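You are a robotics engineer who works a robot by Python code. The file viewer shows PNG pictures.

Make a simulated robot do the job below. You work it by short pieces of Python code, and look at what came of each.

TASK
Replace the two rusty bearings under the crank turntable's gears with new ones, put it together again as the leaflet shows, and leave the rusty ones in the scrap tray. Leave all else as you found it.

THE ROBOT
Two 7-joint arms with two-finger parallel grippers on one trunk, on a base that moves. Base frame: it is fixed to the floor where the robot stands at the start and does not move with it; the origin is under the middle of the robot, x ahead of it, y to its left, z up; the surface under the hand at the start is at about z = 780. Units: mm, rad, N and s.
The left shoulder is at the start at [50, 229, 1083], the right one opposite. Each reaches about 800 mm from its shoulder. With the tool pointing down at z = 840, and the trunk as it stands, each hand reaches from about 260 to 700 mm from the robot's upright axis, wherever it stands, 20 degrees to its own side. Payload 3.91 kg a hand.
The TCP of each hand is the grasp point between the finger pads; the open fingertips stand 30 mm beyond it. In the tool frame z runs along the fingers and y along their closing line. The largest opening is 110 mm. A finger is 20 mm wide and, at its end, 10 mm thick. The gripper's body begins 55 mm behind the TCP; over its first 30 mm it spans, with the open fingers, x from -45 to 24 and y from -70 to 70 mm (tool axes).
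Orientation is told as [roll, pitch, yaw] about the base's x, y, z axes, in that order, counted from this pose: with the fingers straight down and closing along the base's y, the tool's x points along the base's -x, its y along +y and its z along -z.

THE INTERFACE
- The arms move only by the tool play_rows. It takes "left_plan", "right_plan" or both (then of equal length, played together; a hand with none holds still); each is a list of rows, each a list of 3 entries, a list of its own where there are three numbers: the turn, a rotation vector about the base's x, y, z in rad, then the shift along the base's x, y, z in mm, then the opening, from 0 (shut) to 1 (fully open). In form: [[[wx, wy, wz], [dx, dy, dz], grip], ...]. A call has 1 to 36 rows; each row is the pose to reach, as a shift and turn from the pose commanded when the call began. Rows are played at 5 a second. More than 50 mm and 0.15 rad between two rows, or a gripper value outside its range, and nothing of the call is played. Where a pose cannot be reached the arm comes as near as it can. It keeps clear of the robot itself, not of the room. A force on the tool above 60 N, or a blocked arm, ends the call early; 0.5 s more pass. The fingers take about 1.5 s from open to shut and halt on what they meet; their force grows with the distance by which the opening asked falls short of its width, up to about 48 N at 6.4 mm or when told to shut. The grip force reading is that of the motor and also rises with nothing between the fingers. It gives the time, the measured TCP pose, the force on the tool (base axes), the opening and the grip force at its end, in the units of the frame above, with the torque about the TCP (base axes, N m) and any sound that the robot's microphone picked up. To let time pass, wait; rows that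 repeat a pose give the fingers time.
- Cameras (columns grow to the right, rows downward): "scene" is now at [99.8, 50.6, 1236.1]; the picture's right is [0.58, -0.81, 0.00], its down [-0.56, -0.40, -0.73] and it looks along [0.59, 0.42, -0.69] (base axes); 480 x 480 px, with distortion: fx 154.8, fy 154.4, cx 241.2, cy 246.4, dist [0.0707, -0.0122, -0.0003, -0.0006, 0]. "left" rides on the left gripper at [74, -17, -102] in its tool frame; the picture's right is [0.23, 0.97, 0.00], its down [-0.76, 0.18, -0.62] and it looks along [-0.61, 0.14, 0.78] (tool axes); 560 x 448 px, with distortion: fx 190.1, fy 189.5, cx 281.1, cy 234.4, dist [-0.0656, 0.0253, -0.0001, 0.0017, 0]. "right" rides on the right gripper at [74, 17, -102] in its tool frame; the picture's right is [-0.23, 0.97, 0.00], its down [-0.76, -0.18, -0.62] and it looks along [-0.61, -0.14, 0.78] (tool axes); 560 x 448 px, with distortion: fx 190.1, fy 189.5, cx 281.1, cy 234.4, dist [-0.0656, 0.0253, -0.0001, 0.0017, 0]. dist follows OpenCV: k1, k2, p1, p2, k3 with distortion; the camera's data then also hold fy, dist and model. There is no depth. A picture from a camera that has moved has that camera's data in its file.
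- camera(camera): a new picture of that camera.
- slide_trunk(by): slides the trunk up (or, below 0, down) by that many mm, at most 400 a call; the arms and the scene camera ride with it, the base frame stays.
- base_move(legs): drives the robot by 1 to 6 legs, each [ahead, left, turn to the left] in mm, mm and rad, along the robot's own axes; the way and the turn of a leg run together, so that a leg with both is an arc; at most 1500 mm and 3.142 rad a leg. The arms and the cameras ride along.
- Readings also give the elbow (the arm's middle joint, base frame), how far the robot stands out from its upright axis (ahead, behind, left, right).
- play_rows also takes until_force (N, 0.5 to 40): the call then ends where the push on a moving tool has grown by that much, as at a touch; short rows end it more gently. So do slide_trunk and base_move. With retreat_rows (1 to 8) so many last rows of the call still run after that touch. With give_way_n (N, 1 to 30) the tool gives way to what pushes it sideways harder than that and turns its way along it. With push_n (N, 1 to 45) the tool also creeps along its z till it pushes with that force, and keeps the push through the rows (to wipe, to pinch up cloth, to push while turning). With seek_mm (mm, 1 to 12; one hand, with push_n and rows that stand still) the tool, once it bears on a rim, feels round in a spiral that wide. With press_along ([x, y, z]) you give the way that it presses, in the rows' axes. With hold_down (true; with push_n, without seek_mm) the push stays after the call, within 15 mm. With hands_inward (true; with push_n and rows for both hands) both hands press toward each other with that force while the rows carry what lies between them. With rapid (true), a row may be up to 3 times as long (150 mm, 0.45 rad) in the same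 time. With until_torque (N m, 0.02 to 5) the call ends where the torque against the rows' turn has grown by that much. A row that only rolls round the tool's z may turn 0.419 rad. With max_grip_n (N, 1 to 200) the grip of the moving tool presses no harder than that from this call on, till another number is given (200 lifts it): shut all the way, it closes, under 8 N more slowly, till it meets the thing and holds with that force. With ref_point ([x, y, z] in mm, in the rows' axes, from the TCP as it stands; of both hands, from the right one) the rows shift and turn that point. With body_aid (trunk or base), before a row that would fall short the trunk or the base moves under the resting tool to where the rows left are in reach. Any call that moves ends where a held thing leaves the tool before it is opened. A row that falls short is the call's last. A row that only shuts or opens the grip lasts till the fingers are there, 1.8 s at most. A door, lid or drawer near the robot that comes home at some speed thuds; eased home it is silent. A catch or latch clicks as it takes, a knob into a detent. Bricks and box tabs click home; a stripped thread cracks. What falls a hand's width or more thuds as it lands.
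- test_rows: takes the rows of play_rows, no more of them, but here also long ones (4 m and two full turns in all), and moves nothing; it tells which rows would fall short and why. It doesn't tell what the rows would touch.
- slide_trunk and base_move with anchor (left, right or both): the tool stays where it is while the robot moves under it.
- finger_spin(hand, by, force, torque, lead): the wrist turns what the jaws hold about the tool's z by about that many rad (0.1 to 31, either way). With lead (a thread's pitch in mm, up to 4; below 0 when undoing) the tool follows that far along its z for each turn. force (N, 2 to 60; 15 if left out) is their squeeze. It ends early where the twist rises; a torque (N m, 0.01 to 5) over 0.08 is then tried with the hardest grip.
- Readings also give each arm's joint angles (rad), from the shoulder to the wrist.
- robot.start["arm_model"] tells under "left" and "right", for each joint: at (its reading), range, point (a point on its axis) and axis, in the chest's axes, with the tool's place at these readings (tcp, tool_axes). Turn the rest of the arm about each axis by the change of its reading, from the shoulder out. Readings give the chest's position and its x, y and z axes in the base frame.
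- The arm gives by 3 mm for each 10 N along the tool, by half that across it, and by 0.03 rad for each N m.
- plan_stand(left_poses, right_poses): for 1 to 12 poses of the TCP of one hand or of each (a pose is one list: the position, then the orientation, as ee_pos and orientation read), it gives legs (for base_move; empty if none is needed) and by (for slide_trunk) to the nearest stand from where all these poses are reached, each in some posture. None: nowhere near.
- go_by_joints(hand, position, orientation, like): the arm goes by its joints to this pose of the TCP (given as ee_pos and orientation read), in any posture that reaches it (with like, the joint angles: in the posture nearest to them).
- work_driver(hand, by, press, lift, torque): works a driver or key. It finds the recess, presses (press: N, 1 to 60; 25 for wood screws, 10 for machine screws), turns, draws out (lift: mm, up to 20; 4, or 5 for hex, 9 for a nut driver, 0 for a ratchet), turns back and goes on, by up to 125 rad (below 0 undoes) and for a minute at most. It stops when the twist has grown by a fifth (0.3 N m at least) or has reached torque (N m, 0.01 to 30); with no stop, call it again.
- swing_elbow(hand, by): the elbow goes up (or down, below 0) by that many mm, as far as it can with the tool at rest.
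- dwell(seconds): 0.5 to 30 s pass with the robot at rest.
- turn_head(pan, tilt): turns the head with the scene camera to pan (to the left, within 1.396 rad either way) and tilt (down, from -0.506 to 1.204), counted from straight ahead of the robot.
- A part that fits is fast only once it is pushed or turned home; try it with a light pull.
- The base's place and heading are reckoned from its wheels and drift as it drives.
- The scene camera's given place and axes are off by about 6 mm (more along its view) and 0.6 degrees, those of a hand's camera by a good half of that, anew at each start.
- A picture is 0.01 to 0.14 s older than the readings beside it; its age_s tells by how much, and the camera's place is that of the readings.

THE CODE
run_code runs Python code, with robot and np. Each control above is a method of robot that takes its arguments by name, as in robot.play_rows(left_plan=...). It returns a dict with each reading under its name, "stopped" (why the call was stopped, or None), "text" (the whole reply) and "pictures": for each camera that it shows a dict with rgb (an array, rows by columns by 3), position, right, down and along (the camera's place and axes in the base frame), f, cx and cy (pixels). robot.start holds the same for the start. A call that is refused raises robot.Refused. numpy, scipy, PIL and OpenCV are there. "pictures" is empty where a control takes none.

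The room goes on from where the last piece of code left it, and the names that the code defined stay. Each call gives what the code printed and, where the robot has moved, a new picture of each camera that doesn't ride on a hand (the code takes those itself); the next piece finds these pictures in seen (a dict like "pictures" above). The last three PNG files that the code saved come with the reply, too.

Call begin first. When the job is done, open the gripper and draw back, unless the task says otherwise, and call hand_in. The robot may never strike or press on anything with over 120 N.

Request:
begin()

```text
The code runs in /workdir/runs/start0.
time: 0.0
left_ee_pos: [362.0, 448.4, 1011.4]
left_orientation: [0.0, 0.0, 0.001]
left_ft_force: [-0.1, -0.2, 0.4]
left_wrist_torque: [-0.02, -0.02, 0.0]
left_opening: 109.8
left_grasp_force: 0.1
left_joint angles: [1.127, 1.44, -0.691, 1.845, 1.639, -2.011, 0.394]
left_elbow: [104.0, 534.9, 1075.9]
right_ee_pos: [416.0, 16.7, 979.3]
right_orientation: [0.001, 0.0, 0.001]
right_ft_force: [0.7, -0.6, 0.3]
right_wrist_torque: [0.0, -0.01, 0.02]
right_opening: 109.9
right_grasp_force: 0.0
right_joint angles: [1.538, 0.175, -1.258, 1.621, -1.59, 1.878, -1.703]
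right_elbow: [358.4, -262.4, 1078.6]
trunk travel left (down, up): [-303.0, 200.0]
robot x, y, heading: [-1.5, 1.2, -0.007]
stands out: [461.0, 295.0, 595.0, 324.0]
chest position: [0.3, -0.0, 1082.9]
chest axes: [[1.0, 0.0, 0.0], [0.0, 1.0, 0.0], [0.0, 0.0, 1.0]]
head pan, tilt: [0.623, 0.759]
at 0 s; pictures: scene
```

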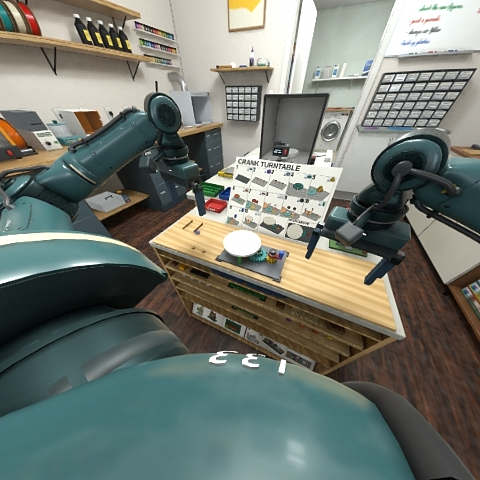

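```python
from PIL import Image
import cv2, json
def save(pic, name, scale=1):
    im=Image.fromarray(np.asarray(pic['rgb']).astype(np.uint8))
    if scale!=1: im=im.resize((int(im.width*scale),int(im.height*scale)),Image.LANCZOS)
    im.save(name)
print(robot.start.keys())
for c in ['left','right','scene']:
    r=robot.camera(camera=c)
    p=r['pictures'][c]
    print({k:v for k,v in p.items() if k!='rgb'})
    save(p,c+'.png',2)
print(r['text'])
print(robot.start['arm_model'])
```

```text
dict_keys(['stopped', 'text', 'time', 'left_ee_pos', 'left_orientation', 'left_ft_force', 'left_wrist_torque', 'left_opening', 'left_grasp_force', 'left_joint angles', 'left_elbow', 'right_ee_pos', 'right_orientation', 'right_ft_force', 'right_wrist_torque', 'right_opening', 'right_grasp_force', 'right_joint angles', 'right_elbow', 'trunk travel left (down, up)', 'robot x, y, heading', 'stands out', 'chest position', 'chest axes', 'head pan, tilt', 'pictures', 'arm_model'])
{'position': array([ 289.1,  432.3, 1114.1]), 'right': array([-2.274e-01,  9.738e-01,  3.000e-04]), 'down': array([0.7616, 0.1777, 0.6233]), 'along': array([ 0.6069,  0.142 , -0.782 ]), 'f': 190.1, 'cx': 281.1, 'cy': 234.4, 'fy': 189.5, 'dist': array([-0.0656,  0.0253, -0.0001,  0.0017,  0.    ]), 'model': 'radial', 'age_s': 0.024}
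{'position': array([ 343.7,   33.7, 1079.8]), 'right': array([0.2267, 0.974 , 0.0012]), 'down': array([ 0.7616, -0.178 ,  0.6232]), 'along': array([ 0.6071, -0.1403, -0.7821]), 'f': 190.1, 'cx': 281.1, 'cy': 234.4, 'fy': 189.5, 'dist': array([-0.0656,  0.0253, -0.0001,  0.0017,  0.    ]), 'model': 'radial', 'age_s': 0.037}
{'position': array([  99.8,   50.6, 1236.1]), 'right': array([ 0.5829, -0.8125,  0.    ]), 'down': array([-0.559 , -0.401 , -0.7257]), 'along': array([ 0.5897,  0.423 , -0.688 ]), 'f': 154.8, 'cx': 241.2, 'cy': 246.4, 'fy': 154.4, 'dist': array([ 0.0707, -0.0122, -0.0003, -0.0006,  0.    ]), 'model': 'radial', 'age_s': 0.047}
taken
{'left': {'at': [1.12818, 1.44042, -0.69063, 1.84551, 1.63904, -2.0101, 0.39514], 'range': [[-1.15192, 2.96706], [-0.40143, 2.56563], [-2.56563, 2.56563], [0.03491, 2.51327], [-2.86234, 2.86234], [-2.00713, 2.00713], [-3.00197, 3.00197]], 'point': [[50.0, 164.6, 0.0], [50.0, 229.0, 0.0], [60.9, 321.2, -5.2], [104.4, 534.7, -8.7], [191.8, 519.9, 33.3], [362.1, 448.7, 120.1], [362.2, 448.8, 65.1]], 'axis': [[0.0, -1.0, 0.0], [0.4283, 0.0, 0.9036], [-0.1175, -0.9915, 0.0557], [0.4179, -0.1002, -0.9029], [-0.8352, 0.3487, -0.4253], [-0.3851, -0.9229, -0.0003], [-0.0001, -0.0003, 1.0]], 'slides': [False, False, False, False, False, False, False], 'tcp': [362.2, 448.8, -69.9], 'tool_axes': [[-1.0, 0.0003, -0.0001], [0.0003, 1.0, 0.0003], [0.0001, 0.0003, -1.0]]}, 'right': {'at': [1.53694, 0.17506, -1.25856, 1.62176, -1.58965, 1.87815, -1.70309], 'range': [[-1.15192, 2.96706], [-0.40143, 2.56563], [-2.56563, 2.56563], [0.03491, 2.51327], [-2.86234, 2.86234], [-2.00713, 2.00713], [-3.00197, 3.00197]], 'point': [[50.0, -164.6, 0.0], [50.0, -229.0, 0.0], [141.5, -245.2, -3.1], [358.6, -264.3, -4.3], [390.5, -176.1, 24.4], [416.2, 16.6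, 86.1], [416.2, 16.6, 31.1]], 'axis': [[0.0, -1.0, 0.0], [-0.0339, 0.0, -0.9994], [0.9841, -0.1742, -0.0334], [-0.0212, -0.3025, 0.9529], [0.1257, 0.9448, 0.3027], [-0.9913, 0.1319, 0.0], [0.0, 0.0001, -1.0]], 'slides': [False, False, False, False, False, False, False], 'tcp': [416.2, 16.7, -103.9], 'tool_axes': [[-1.0, 0.0, 0.0], [0.0, 1.0, 0.0001], [0.0, 0.0001, -1.0]]}}
at 0 s; pictures: left.png, right.png, scene.png
```

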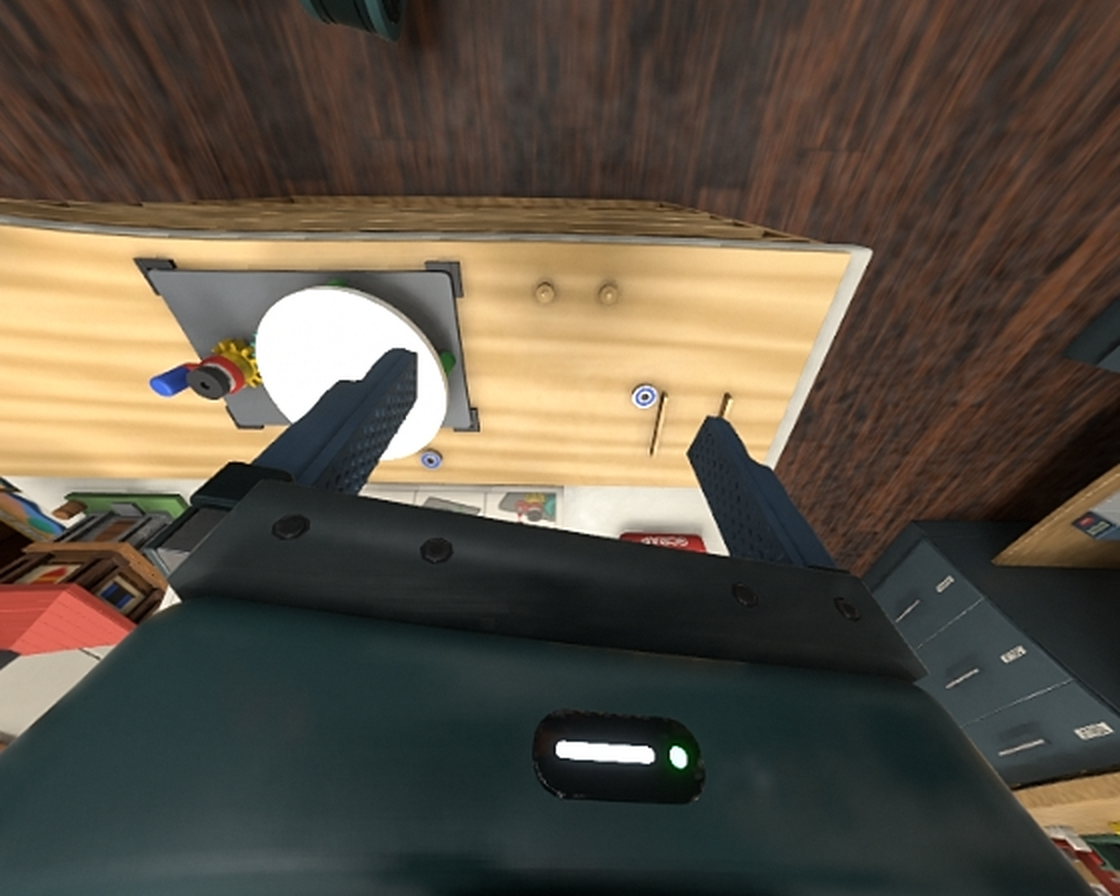

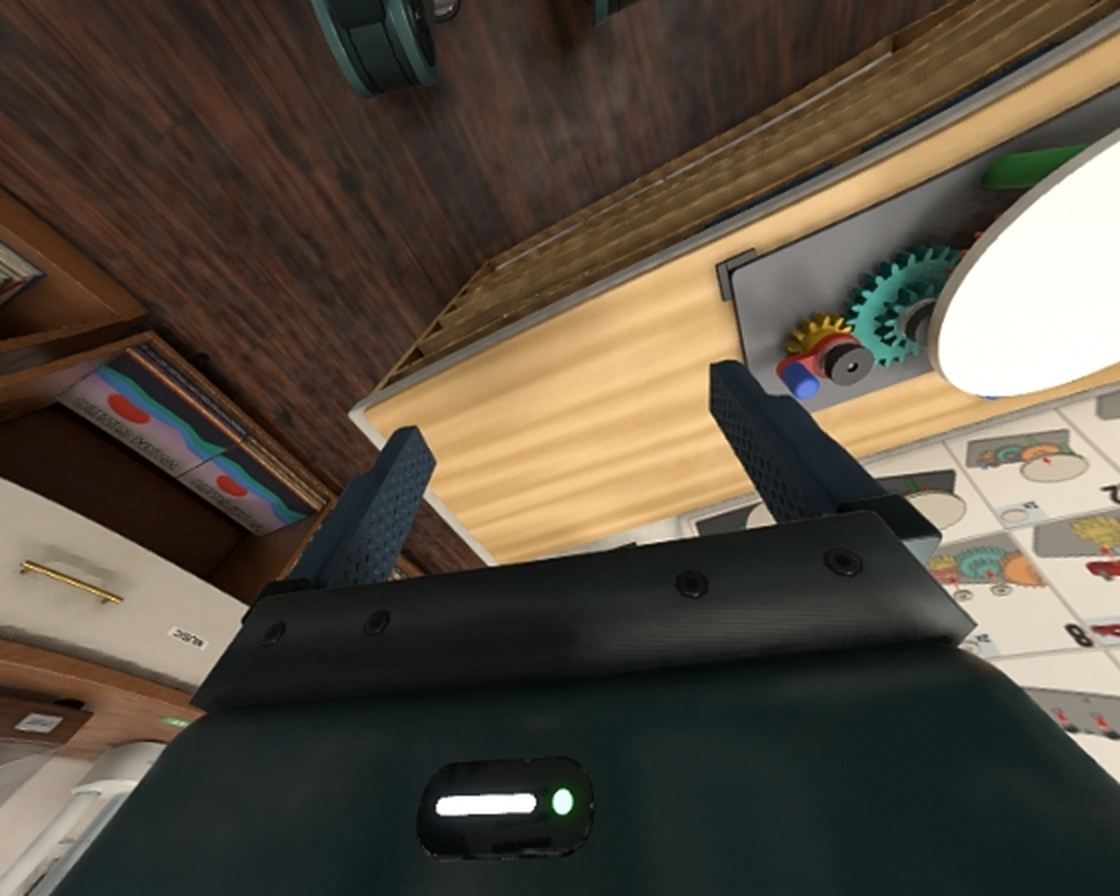

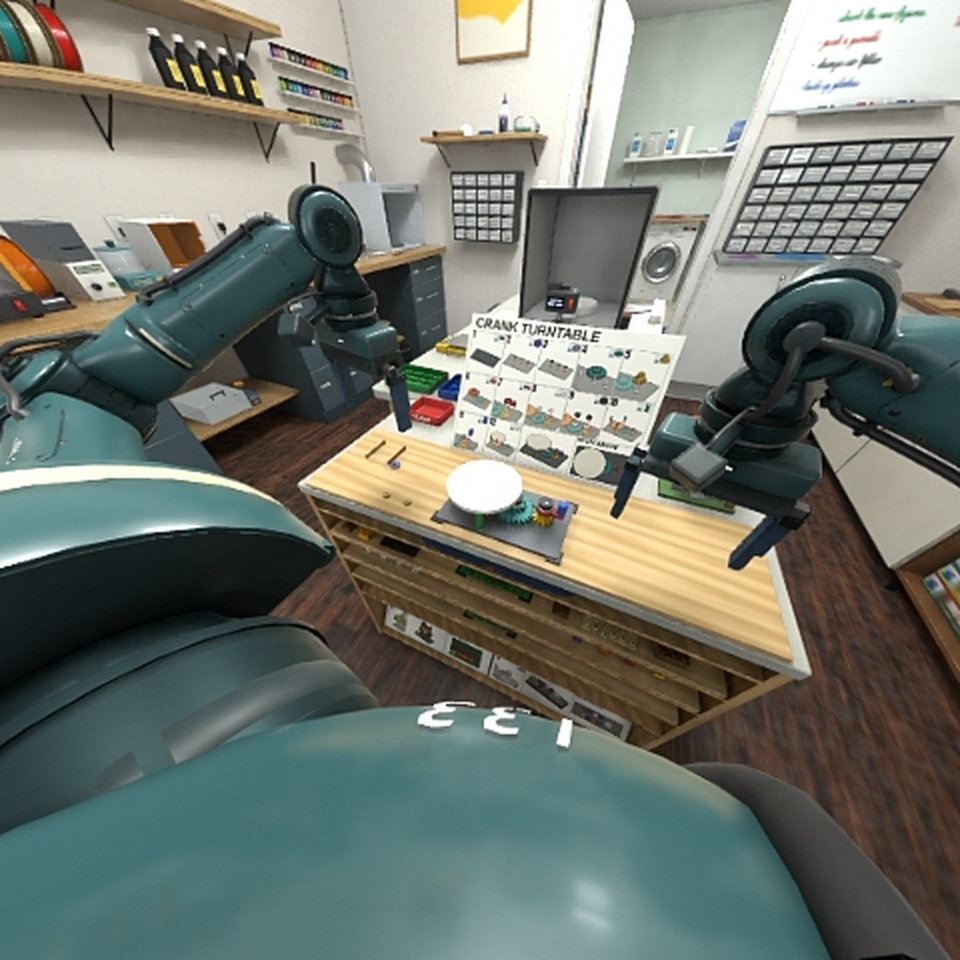

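```python
from scipy.spatial.transform import Rotation as Rot
def K(p): return np.array([[p['f'],0,p['cx']],[0,p.get('fy',p['f']),p['cy']],[0,0,1.]])
def RC(p): return np.array([p['right'],p['down'],p['along']]).T  # cam->base
def ray(p,u,v):
    n=cv2.undistortPointsIter(np.array([[[u,v]]],float),K(p),np.array(p['dist'],float),None,None,(cv2.TERM_CRITERIA_COUNT|cv2.TERM_CRITERIA_EPS,100,1e-9))[0,0]
    d=RC(p)@np.array([n[0],n[1],1.]); return d/np.linalg.norm(d)
def onz(p,u,v,z):
    d=ray(p,u,v); o=np.array(p['position'],float); return o+d*(z-o[2])/d[2]
def proj(p,X):
    X=np.atleast_2d(np.array(X,float)); c=(X-np.array(p['position']))@RC(p)
    uv,_=cv2.projectPoints(c,np.zeros(3),np.zeros(3),K(p),np.array(p['dist'],float)); return uv[:,0,:]
def tri(obs):
    A=np.zeros((3,3));b=np.zeros(3)
    for p,u,v in obs:
        d=ray(p,u,v);M=np.eye(3)-np.outer(d,d);A+=M;b+=M@np.array(p['position'])
    X=np.linalg.solve(A,b)
    return X,[float(np.linalg.norm(np.cross(X-np.array(p['position']),ray(p,u,v)))) for p,u,v in obs]
def cam(c): return robot.camera(camera=c)['pictures'][c]
L0,R0,S0=cam('left'),cam('right'),cam('scene')
np.set_printoptions(precision=1,suppress=True)
for n,(u,v) in dict(peg1=(545,293),peg2=(608,295),brg1=(644,396),brg2=(431,459),c1=(137,260),c2=(458,262),c3=(479,431),c4=(237,428),tcorner=(870,248),rod=(665,395),rode=(653,455)).items():
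    print(n,onz(L0,u/2,v/2,780))
print(tri([(L0,207/2,380/2),(R0,850/2,366/2),(S0,546/2,505/2)]))
for n,(u,v) in dict(ll=(452,447),lr=(628,490),tray=(430,410),tc=(808,675)).items(): print(n,onz(S0,u/2,v/2,780))
def crop(p,box,scale,name,rot=False):
    im=Image.fromarray(np.asarray(p['rgb']).astype(np.uint8)).crop(box)
    im=im.resize((int(im.width*scale),int(im.height*scale)),Image.BICUBIC)
    if rot: im=im.rotate(180)
    im.save(name)
crop(S0,(170,140,350,300),6,'a.png')
```

```text
peg1 [369.7 436.5 780. ]
peg2 [359.3 487.8 780. ]
brg1 [441.2 550.1 780. ]
brg2 [567.9 347.8 780. ]
c1 [416.5 110.1 780. ]
c2 [361.7 364.  780. ]
c3 [518.8 396.7 780. ]
c4 [573.2 139.6 780. ]
tcorner [276.  677.9 780. ]
rod [435.4 569.7 780. ]
rode [506.9 585.4 780. ]
(array([475.1, 187. , 849. ]), [3.1976797000397124, 7.715945101298247, 6.283562307549582])
ll [583.1 492.  780. ]
lr [678.7  83.8 780. ]
tray [690.2 664.7 780. ]
tc [ 457.9 -200.1  780. ]
at 0 s; pictures: a.png
```

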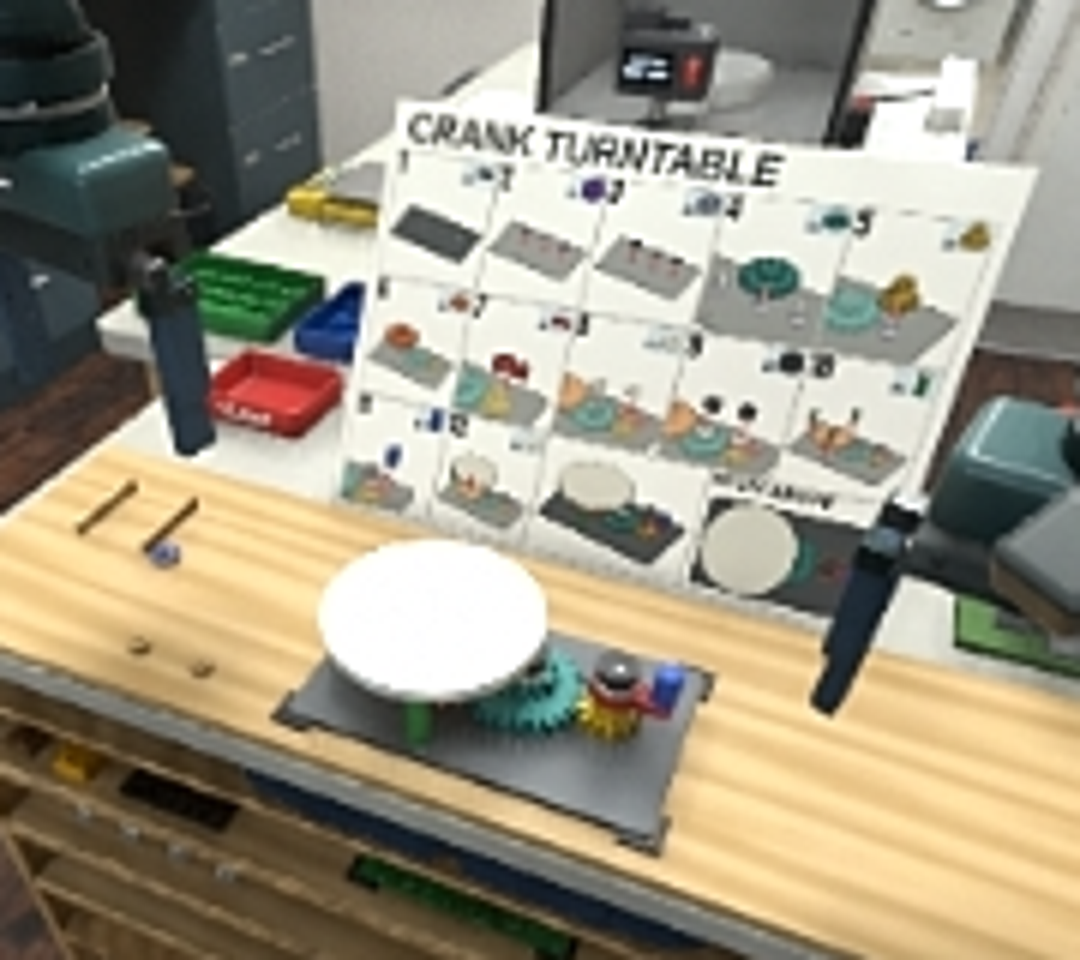

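```python
R0M=np.diag([-1.,1,-1])
def Rof(o): return Rot.from_euler('xyz',o).as_matrix()@R0M
def eul(R): return Rot.from_matrix(R@R0M.T).as_euler('xyz')
ST={'r':robot.start}
GR={'left':1.0,'right':1.0}
def upd(r):
    if 'left_ee_pos' in r: ST['r']=r
    return r
def pos(h): return np.array(ST['r'][h+'_ee_pos'],float)
def ori(h): return Rof(ST['r'][h+'_orientation'])
def rep(h=None,r=None):
    r=r or ST['r']
    for k in ([h] if h else ['left','right']):
        print(k,'pos',r[k+'_ee_pos'],'ori',r[k+'_orientation'],'F',r[k+'_ft_force'],'T',r[k+'_wrist_torque'],'open',r[k+'_opening'],'gf',r[k+'_grasp_force'],'stop',r['stopped'])
def mkrows(dw,dp,g,step=30,astep=0.1,hold=0,nmin=1):
    n=int(max(nmin,np.ceil(np.linalg.norm(dp)/step),np.ceil(np.linalg.norm(dw)/astep)))
    rows=[[list(map(float,np.array(dw)*i/n)),list(map(float,np.array(dp)*i/n)),float(g)] for i in range(1,n+1)]
    return rows+[rows[-1]]*hold
def rel(h,dp=(0,0,0),dw=(0,0,0),g=None,step=30,astep=0.1,hold=0,nmin=1,**kw):
    if g is not None: GR[h]=g
    rows=mkrows(dw,dp,GR[h],step,astep,hold,nmin)
    r=upd(robot.play_rows(**{h+'_plan':rows},**kw))
    if r['stopped']: print('STOPPED:',r['stopped'])
    return r
def delta(h,p,R):
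    dp=np.array(p,float)-pos(h) if p is not None else np.zeros(3)
    dw=Rot.from_matrix(R@ori(h).T).as_rotvec() if R is not None else np.zeros(3)
    return dp,dw
def go(h,p=None,R=None,g=None,**kw):
    dp,dw=delta(h,p,R); return rel(h,dp,dw,g,**kw)
def test(h,p=None,R=None):
    dp,dw=delta(h,p,R); r=robot.test_rows(**{h+'_plan':mkrows(dw,dp,GR[h],45,0.14)}); print(r['text']); return r
D=np.pi/180
Rv=Rof([0,-50*D,12*D])
test('right',[500,220,1010],Rv)
```

```text
every row is in reach
at 0 s; pictures: scene
```

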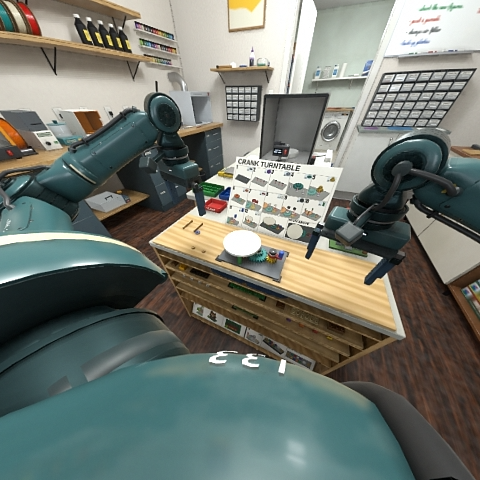

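```python
go('right',[520,220,1020],Rv); rep('right')
A1=cam('right'); crop(A1,(0,0,560,300),2.5,'a.png',True)
```

```text
right pos [519.4, 219.8, 1021.0] ori [-0.004, -0.869, 0.213] F [0.2, 0.4, -0.6] T [0.0, -0.03, 0.02] open 109.9 gf 0.0 stop None
at 2 s; pictures: scene, a.png
```

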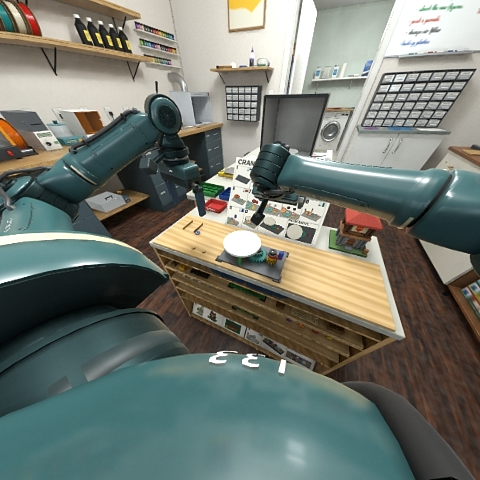

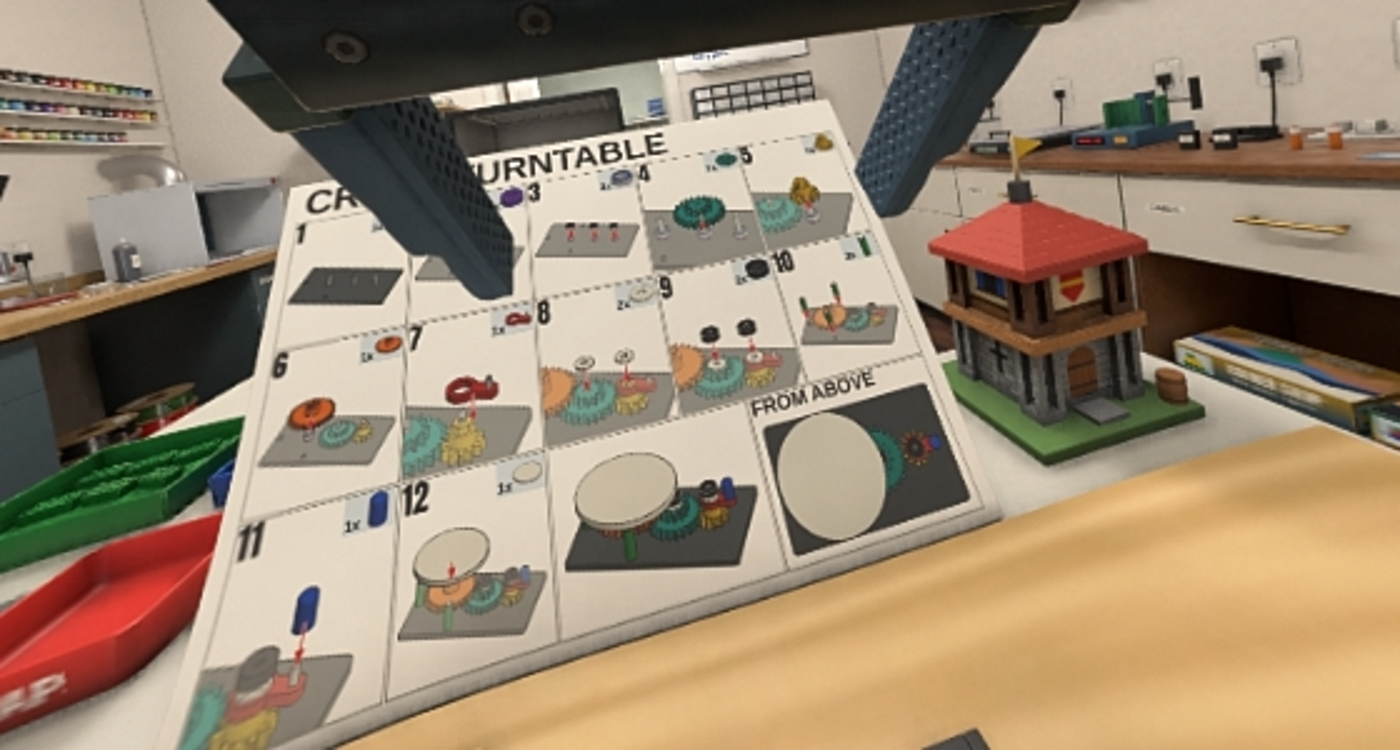

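```python
f=lambda x,y:(560-x/2.5-.5,300-y/2.5-.5)
s=lambda x,y:(170+x/6-.5,140+y/6-.5)
TL=tri([(A1,*f(292,186)),(S0,*s(398,101))]);TR=tri([(A1,*f(828,100)),(S0,*s(1037,168))])
print(TL,TR)
print(tri([(A1,*f(625,492)),(S0,*s(597,487))]),tri([(A1,*f(832,477)),(S0,*s(750,547))]),tri([(A1,*f(307,608)),(S0,*s(393,456))]))
print(onz(A1,*f(1000,518),780),onz(A1,*f(400,720),780))
```

```text
(array([ 702.5,  513.3, 1049.2]), [1.9041656576316297, 1.904165657631587]) (array([ 810.7,  114.4, 1045.5]), [1.050877466791701, 1.0508774667919945])
(array([721.7, 324. , 784.8]), [2.317313796101023, 2.3173137961012276]) (array([674.3, 177.8, 814.5]), [3.0793142621859277, 3.0793142621859775]) (array([581.9, 431.3, 850. ]), [0.17898350281956768, 0.1789835028195674])
[662.1  85.5 780. ] [592.6 408.2 780. ]
at 2 s; pictures: none, as the robot has not moved
```

```python
LTL=TL[0];LTR=TR[0]
ex=(LTR-LTL); ex[2]=0; ex/=np.linalg.norm(ex)
ey=np.array([668,82,778.])-LTR; ey-=ex*(ey@ex); print(np.linalg.norm(ey)); ey/=np.linalg.norm(ey)
en=np.cross(ey,ex); print(ex*100,ey*100,en*100)
def LP(a,b): return LTL+ex*a+ey*b
def warp(p,O,e1,e2,w,h,s,name=None):
    a,b=np.meshgrid(np.arange(int(w*s))/s,np.arange(int(h*s))/s)
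    X=O+a.reshape(-1,1)*e1+b.reshape(-1,1)*e2
    c=(X-np.array(p['position']))@RC(p)
    x=c[:,0]/c[:,2];y=c[:,1]/c[:,2];r2=x*x+y*y;k1,k2,p1,p2,k3=p['dist']
    q=1+k1*r2+k2*r2*r2
    u=p['f']*(x*q+2*p1*x*y+p2*(r2+2*x*x))+p['cx'];v=p['fy']*(y*q+p1*(r2+2*y*y)+2*p2*x*y)+p['cy']
    u[c[:,2]<=0]=-10
    im=cv2.remap(np.asarray(p['rgb']).astype(np.uint8),u.reshape(a.shape).astype(np.float32),v.reshape(a.shape).astype(np.float32),cv2.INTER_CUBIC)
    if name: Image.fromarray(im).save(name)
    return im
Rl=Rof([0,-60*D,15*D])
def viewp(a,b,d=80): return LP(a,b)-Rl@np.array([55,0,d])
for ab in [(340,90),(330,170),(210,90),(210,170)]:
    print(viewp(*ab)); test('right',viewp(*ab),Rl)
```

```text
304.80075737374113
[ 26.2 -96.5   0. ] [-46.3 -12.5 -87.8] [-84.7 -23.   48. ]
[ 709.5  163.  1057.9]
right hand would fall short: row 5 (row 5: joint 2 at its end (1 is at the shoulder); short by 16.0 mm and 0.017 rad; no clear posture reaches the last pose from here; it does with the base 100.0 mm ahead and 0.0 to the left; with body_aid the robot looks for a place from which the rows are in reach)
[669.8 162.6 987.7]
every row is in reach
[ 675.5  288.5 1057.9]
right hand would fall short: row 1, 2, 3, 4 (row 1: joint 2 at its end (1 is at the shoulder); short by 7.0 mm and 0.0 rad; no clear posture reaches the last pose from here; it does with the base 141.0 mm ahead and 141.0 to the left; with body_aid the robot looks for a place from which the rows are in reach)
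[638.4 278.4 987.7]
right hand would fall short: row 2, 3, 4 (row 2: joint 2 at its end (1 is at the shoulder); short by 31.0 mm and 0.035 rad; no clear posture reaches the last pose from here; it does with the base 71.0 mm ahead and 71.0 to the left; with body_aid the robot looks for a place from which the rows are in reach)
at 2 s; pictures: scene
```

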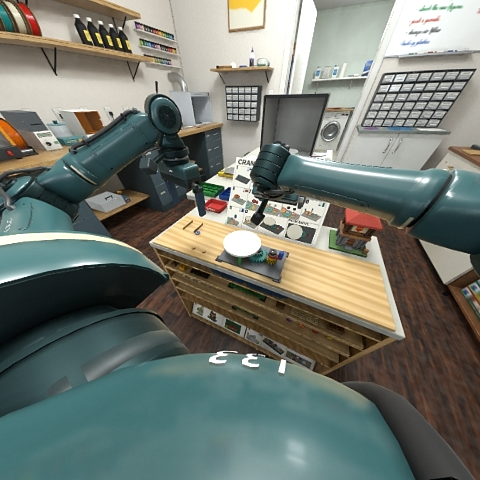

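```python
go('right',[420,20,1040],Rv); 
r=upd(robot.base_move(legs=[[0,165,0],[0,0,0.215]])); print(r['text'])
```

```text
time: 7.3
left_ee_pos: [254.9, 682.3, 1012.6]
left_orientation: [0.002, -0.001, 0.221]
left_ft_force: [-0.2, 0.0, -0.2]
left_wrist_torque: [0.01, 0.0, -0.01]
left_opening: 109.8
left_grasp_force: 0.1
left_joint angles: [1.096, 1.435, -0.654, 1.845, 1.635, -2.018, 0.396]
left_elbow: [-15.6, 708.9, 1072.4]
right_ee_pos: [405.4, 275.6, 1038.1]
right_orientation: [0.004, -0.877, 0.424]
right_ft_force: [-0.1, 1.2, -0.5]
right_wrist_torque: [-0.02, -0.03, 0.04]
right_opening: 109.9
right_grasp_force: 0.0
right_joint angles: [1.873, 0.316, -1.548, 2.154, -2.142, 1.573, -1.489]
right_elbow: [395.5, -62.8, 1174.5]
trunk travel left (down, up): [-302.0, 201.0]
robot x, y, heading: [0.2, 164.9, 0.224]
stands out: [463.0, 295.0, 595.0, 361.0]
chest position: [-0.6, 165.1, 1081.8]
chest axes: [[0.9757, 0.219, -0.0001], [-0.219, 0.9757, 0.0001], [0.0001, -0.0001, 1.0]]
head pan, tilt: [0.623, 0.759]
at 7 s; pictures: scene
```

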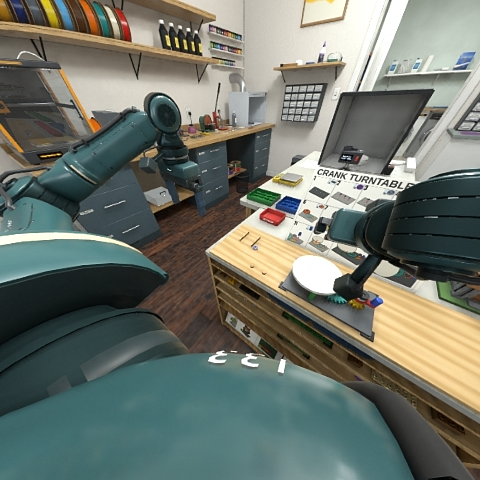

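```python
r=upd(robot.turn_head(pan=0.1,tilt=0.75))
for ab in [(340,90),(330,170),(210,90),(210,170)]:
    print(viewp(*ab)); test('right',viewp(*ab),Rl)
```

```text
[ 709.5  163.  1057.9]
every row is in reach
[669.8 162.6 987.7]
every row is in reach
[ 675.5  288.5 1057.9]
every row is in reach
[638.4 278.4 987.7]
every row is in reach
at 9 s; pictures: scene
```

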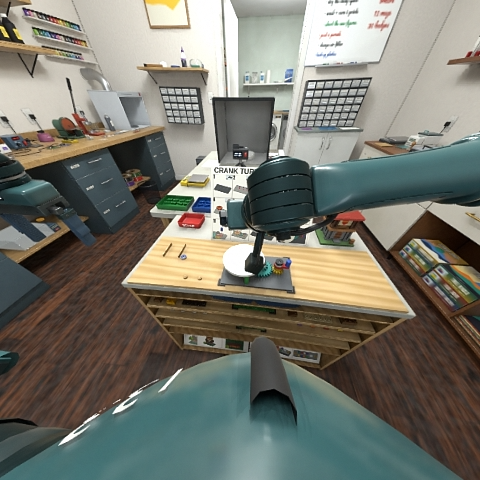

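```python
LV={}
go('right',viewp(330,75,95),Rl,until_force=None) if False else go('right',viewp(330,75,95),Rl)
rep('right'); LV['a']=cam('right')
warp(LV['a'],LP(220,10),ex,ey,210,140,6,'a.png')
go('right',viewp(200,75,90),Rl); rep('right'); LV['b']=cam('right')
warp(LV['b'],LP(90,10),ex,ey,210,140,6,'b.png');
```

```text
right pos [701.0, 170.5, 1079.2] ori [-0.002, -1.049, 0.264] F [-0.3, 1.0, -0.1] T [-0.01, -0.01, -0.02] open 109.9 gf 0.0 stop None
right pos [674.3, 295.7, 1073.5] ori [-0.003, -1.046, 0.261] F [-0.8, 0.1, -0.2] T [0.03, -0.01, 0.02] open 109.9 gf 0.0 stop None
at 13 s; pictures: scene, a.png, b.png
```

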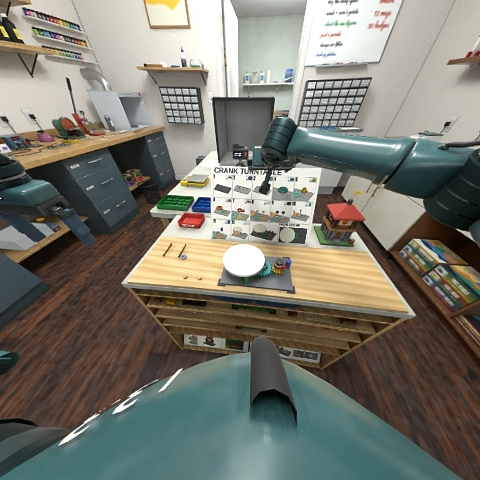

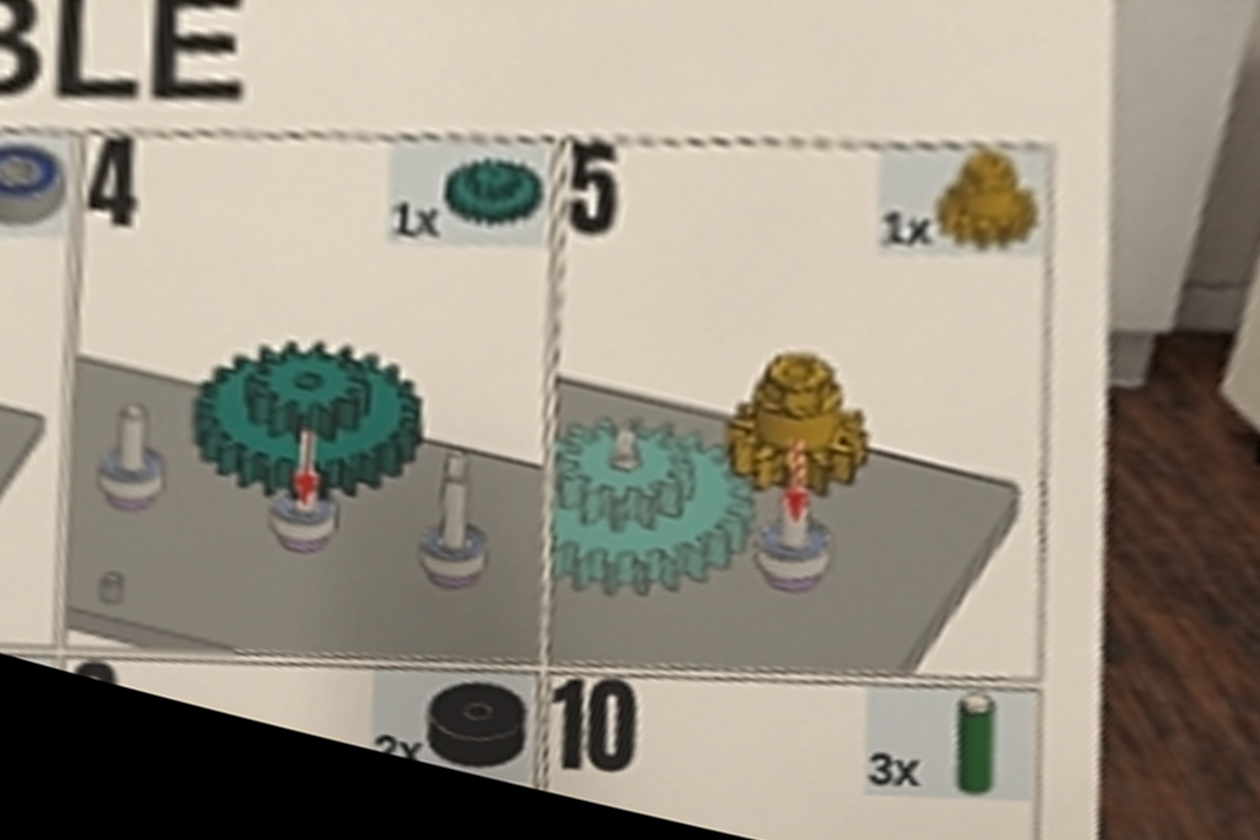

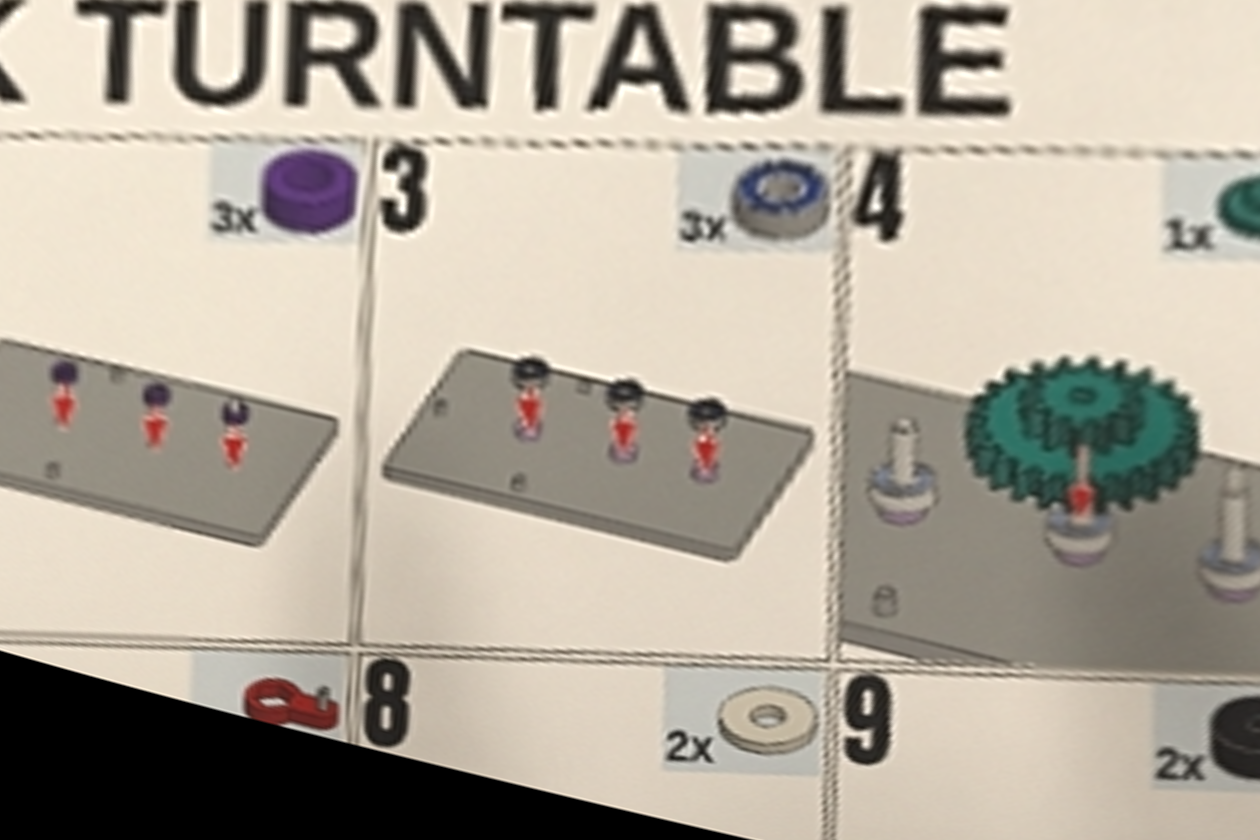

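```python
go('right',viewp(205,175,85),Rl); rep('right'); LV['c']=cam('right')
warp(LV['c'],LP(90,105),ex,ey,210,130,6,'a.png')
go('right',viewp(320,175,85),Rl); rep('right'); LV['d']=cam('right')
warp(LV['d'],LP(220,105),ex,ey,210,130,6,'b.png');
go('right',viewp(90,175,85),Rl); rep('right'); LV['e']=cam('right')
warp(LV['e'],LP(-10,20),ex,ey,210,210,5,'c.png');
```

```text
right pos [626.9, 285.4, 988.7] ori [-0.001, -1.05, 0.261] F [0.1, -0.3, 0.1] T [-0.02, -0.02, 0.01] open 109.9 gf 0.1 stop None
right pos [664.2, 167.4, 985.4] ori [-0.003, -1.05, 0.265] F [-0.7, -0.6, -1.1] T [0.01, 0.0, 0.0] open 109.9 gf 0.1 stop None
right pos [596.9, 391.3, 986.7] ori [0.011, -1.042, 0.255] F [0.2, -0.9, -0.6] T [0.0, 0.0, 0.06] open 109.9 gf 0.0 stop None
at 17 s; pictures: scene, a.png, b.png, c.png
```

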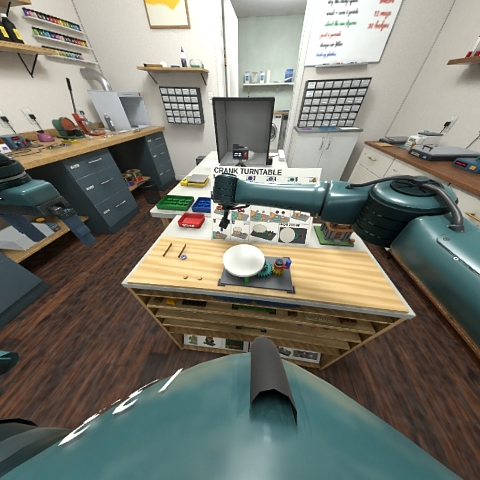

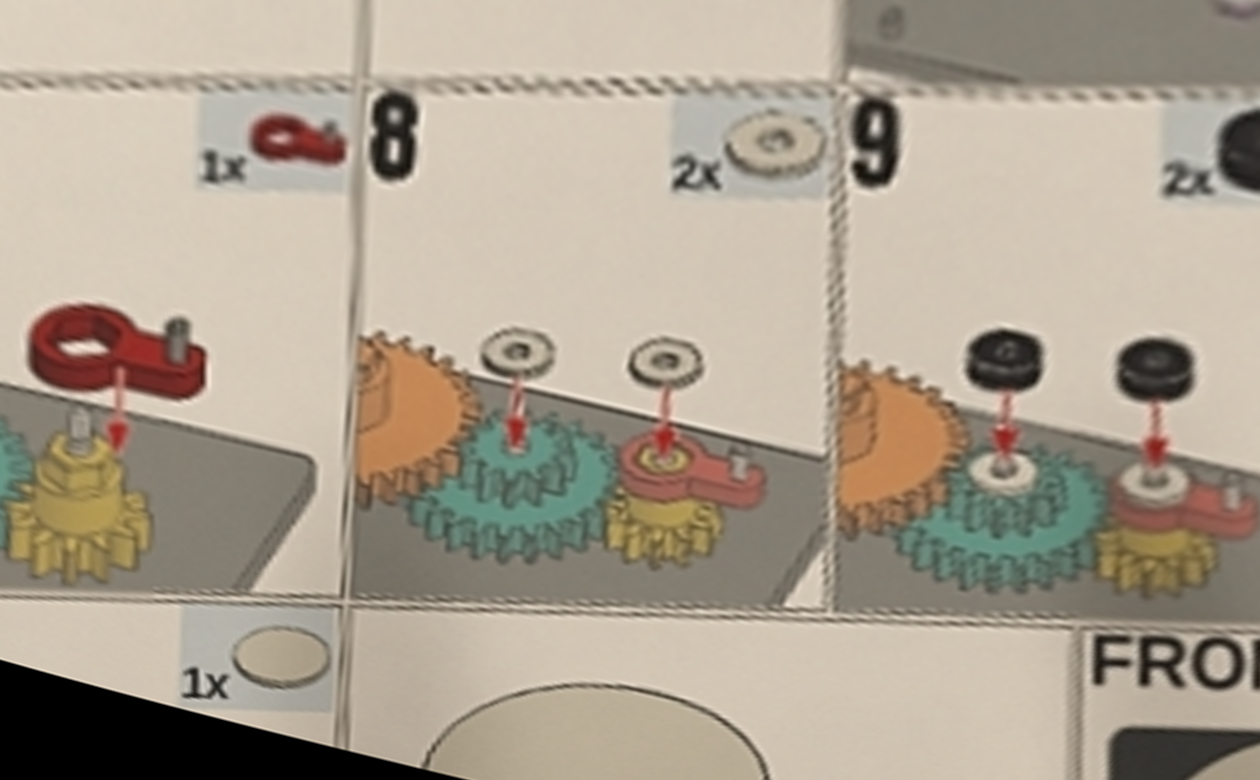

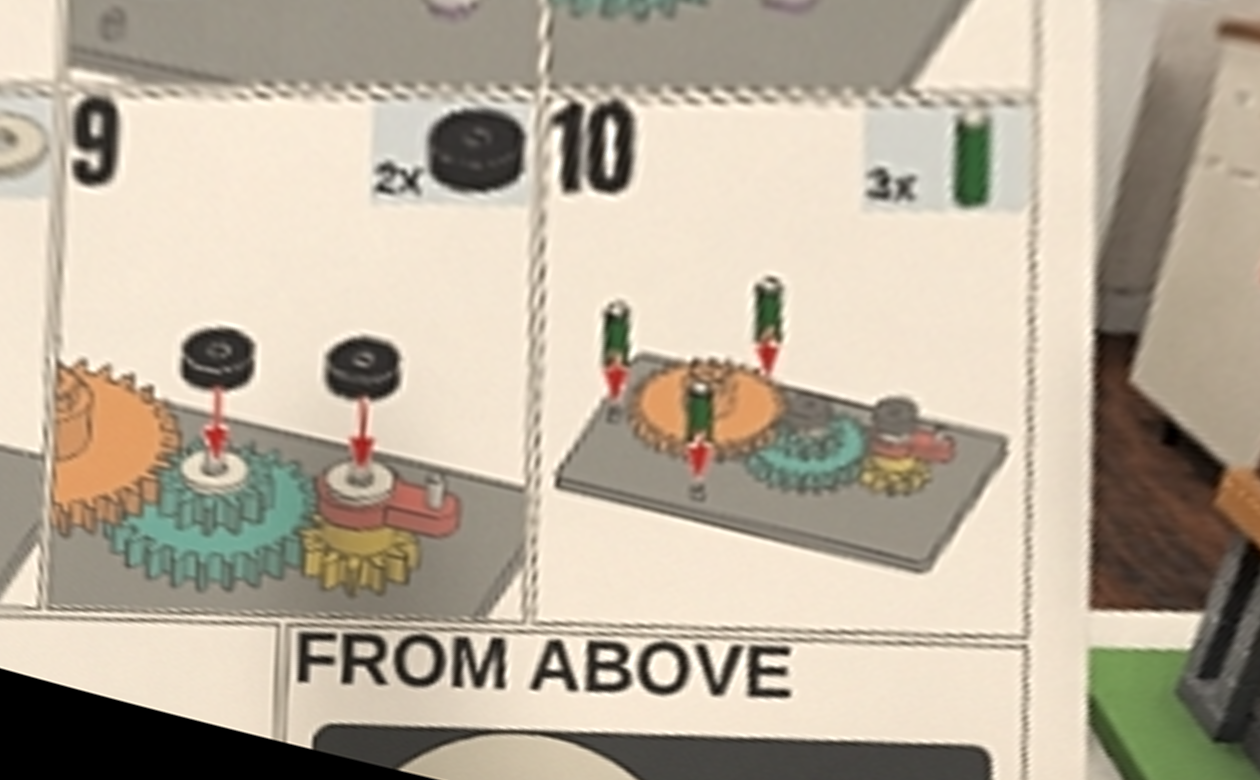

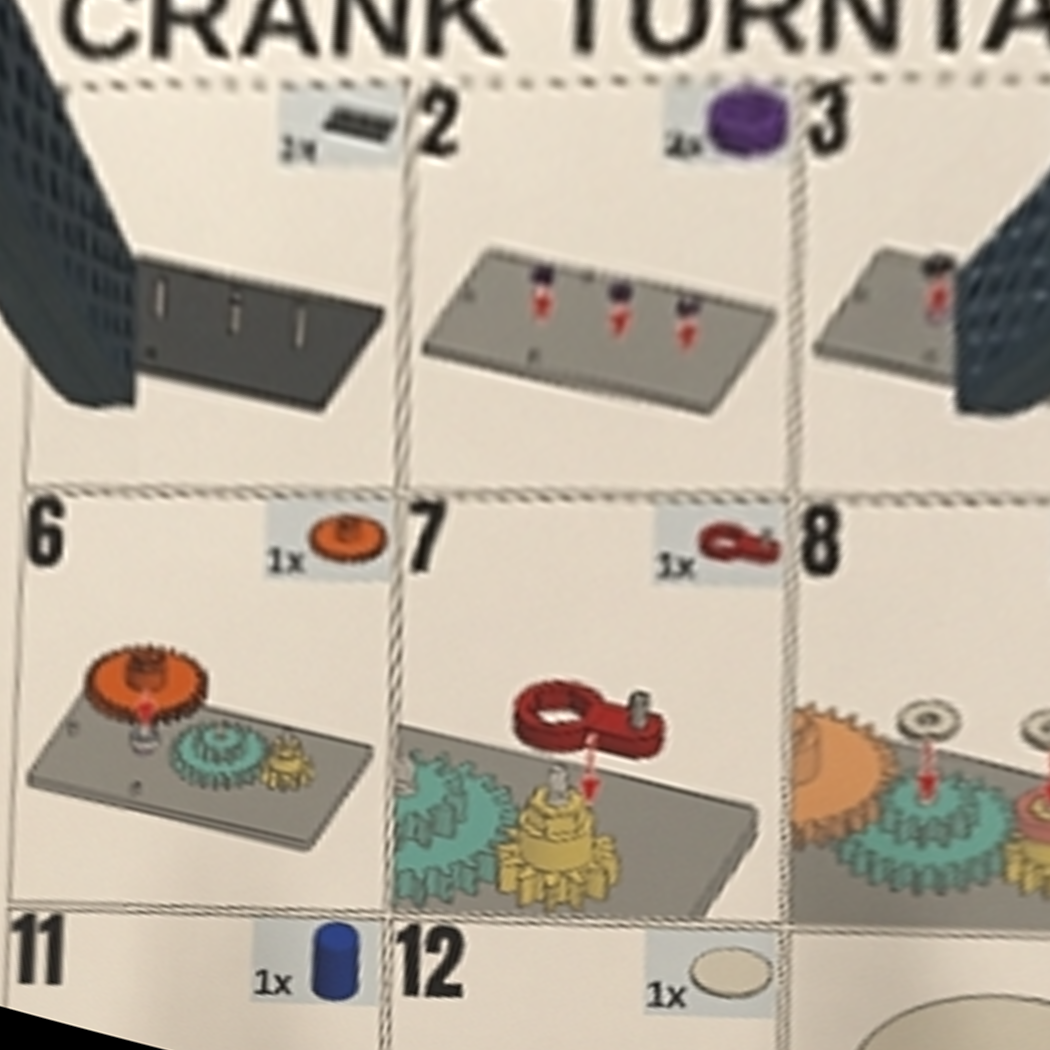

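```python
Rl2=Rof([0,-35*D,15*D])
def viewp2(a,b,d=100): return LP(a,b)-Rl2@np.array([40,0,d])
print(viewp2(110,255))
go('right',viewp2(110,255,130),Rl2); rep('right'); LV['f']=cam('right')
warp(LV['f'],LP(-10,195),ex,ey,230,115,6,'a.png')
go('right',viewp2(290,255,130),Rl2); rep('right'); LV['g']=cam('right')
warp(LV['g'],LP(150,195),ex,ey,260,115,5,'b.png');
```

```text
[589.5 368.7 930.3]
right pos [576.1, 365.8, 954.3] ori [0.0, -0.61, 0.266] F [0.3, 0.4, -0.8] T [-0.01, -0.05, 0.02] open 109.9 gf 0.1 stop None
right pos [620.9, 191.7, 953.9] ori [0.003, -0.616, 0.26] F [0.3, 0.0, 0.4] T [0.01, 0.03, -0.02] open 109.9 gf 0.1 stop None
at 20 s; pictures: scene, a.png, b.png
```

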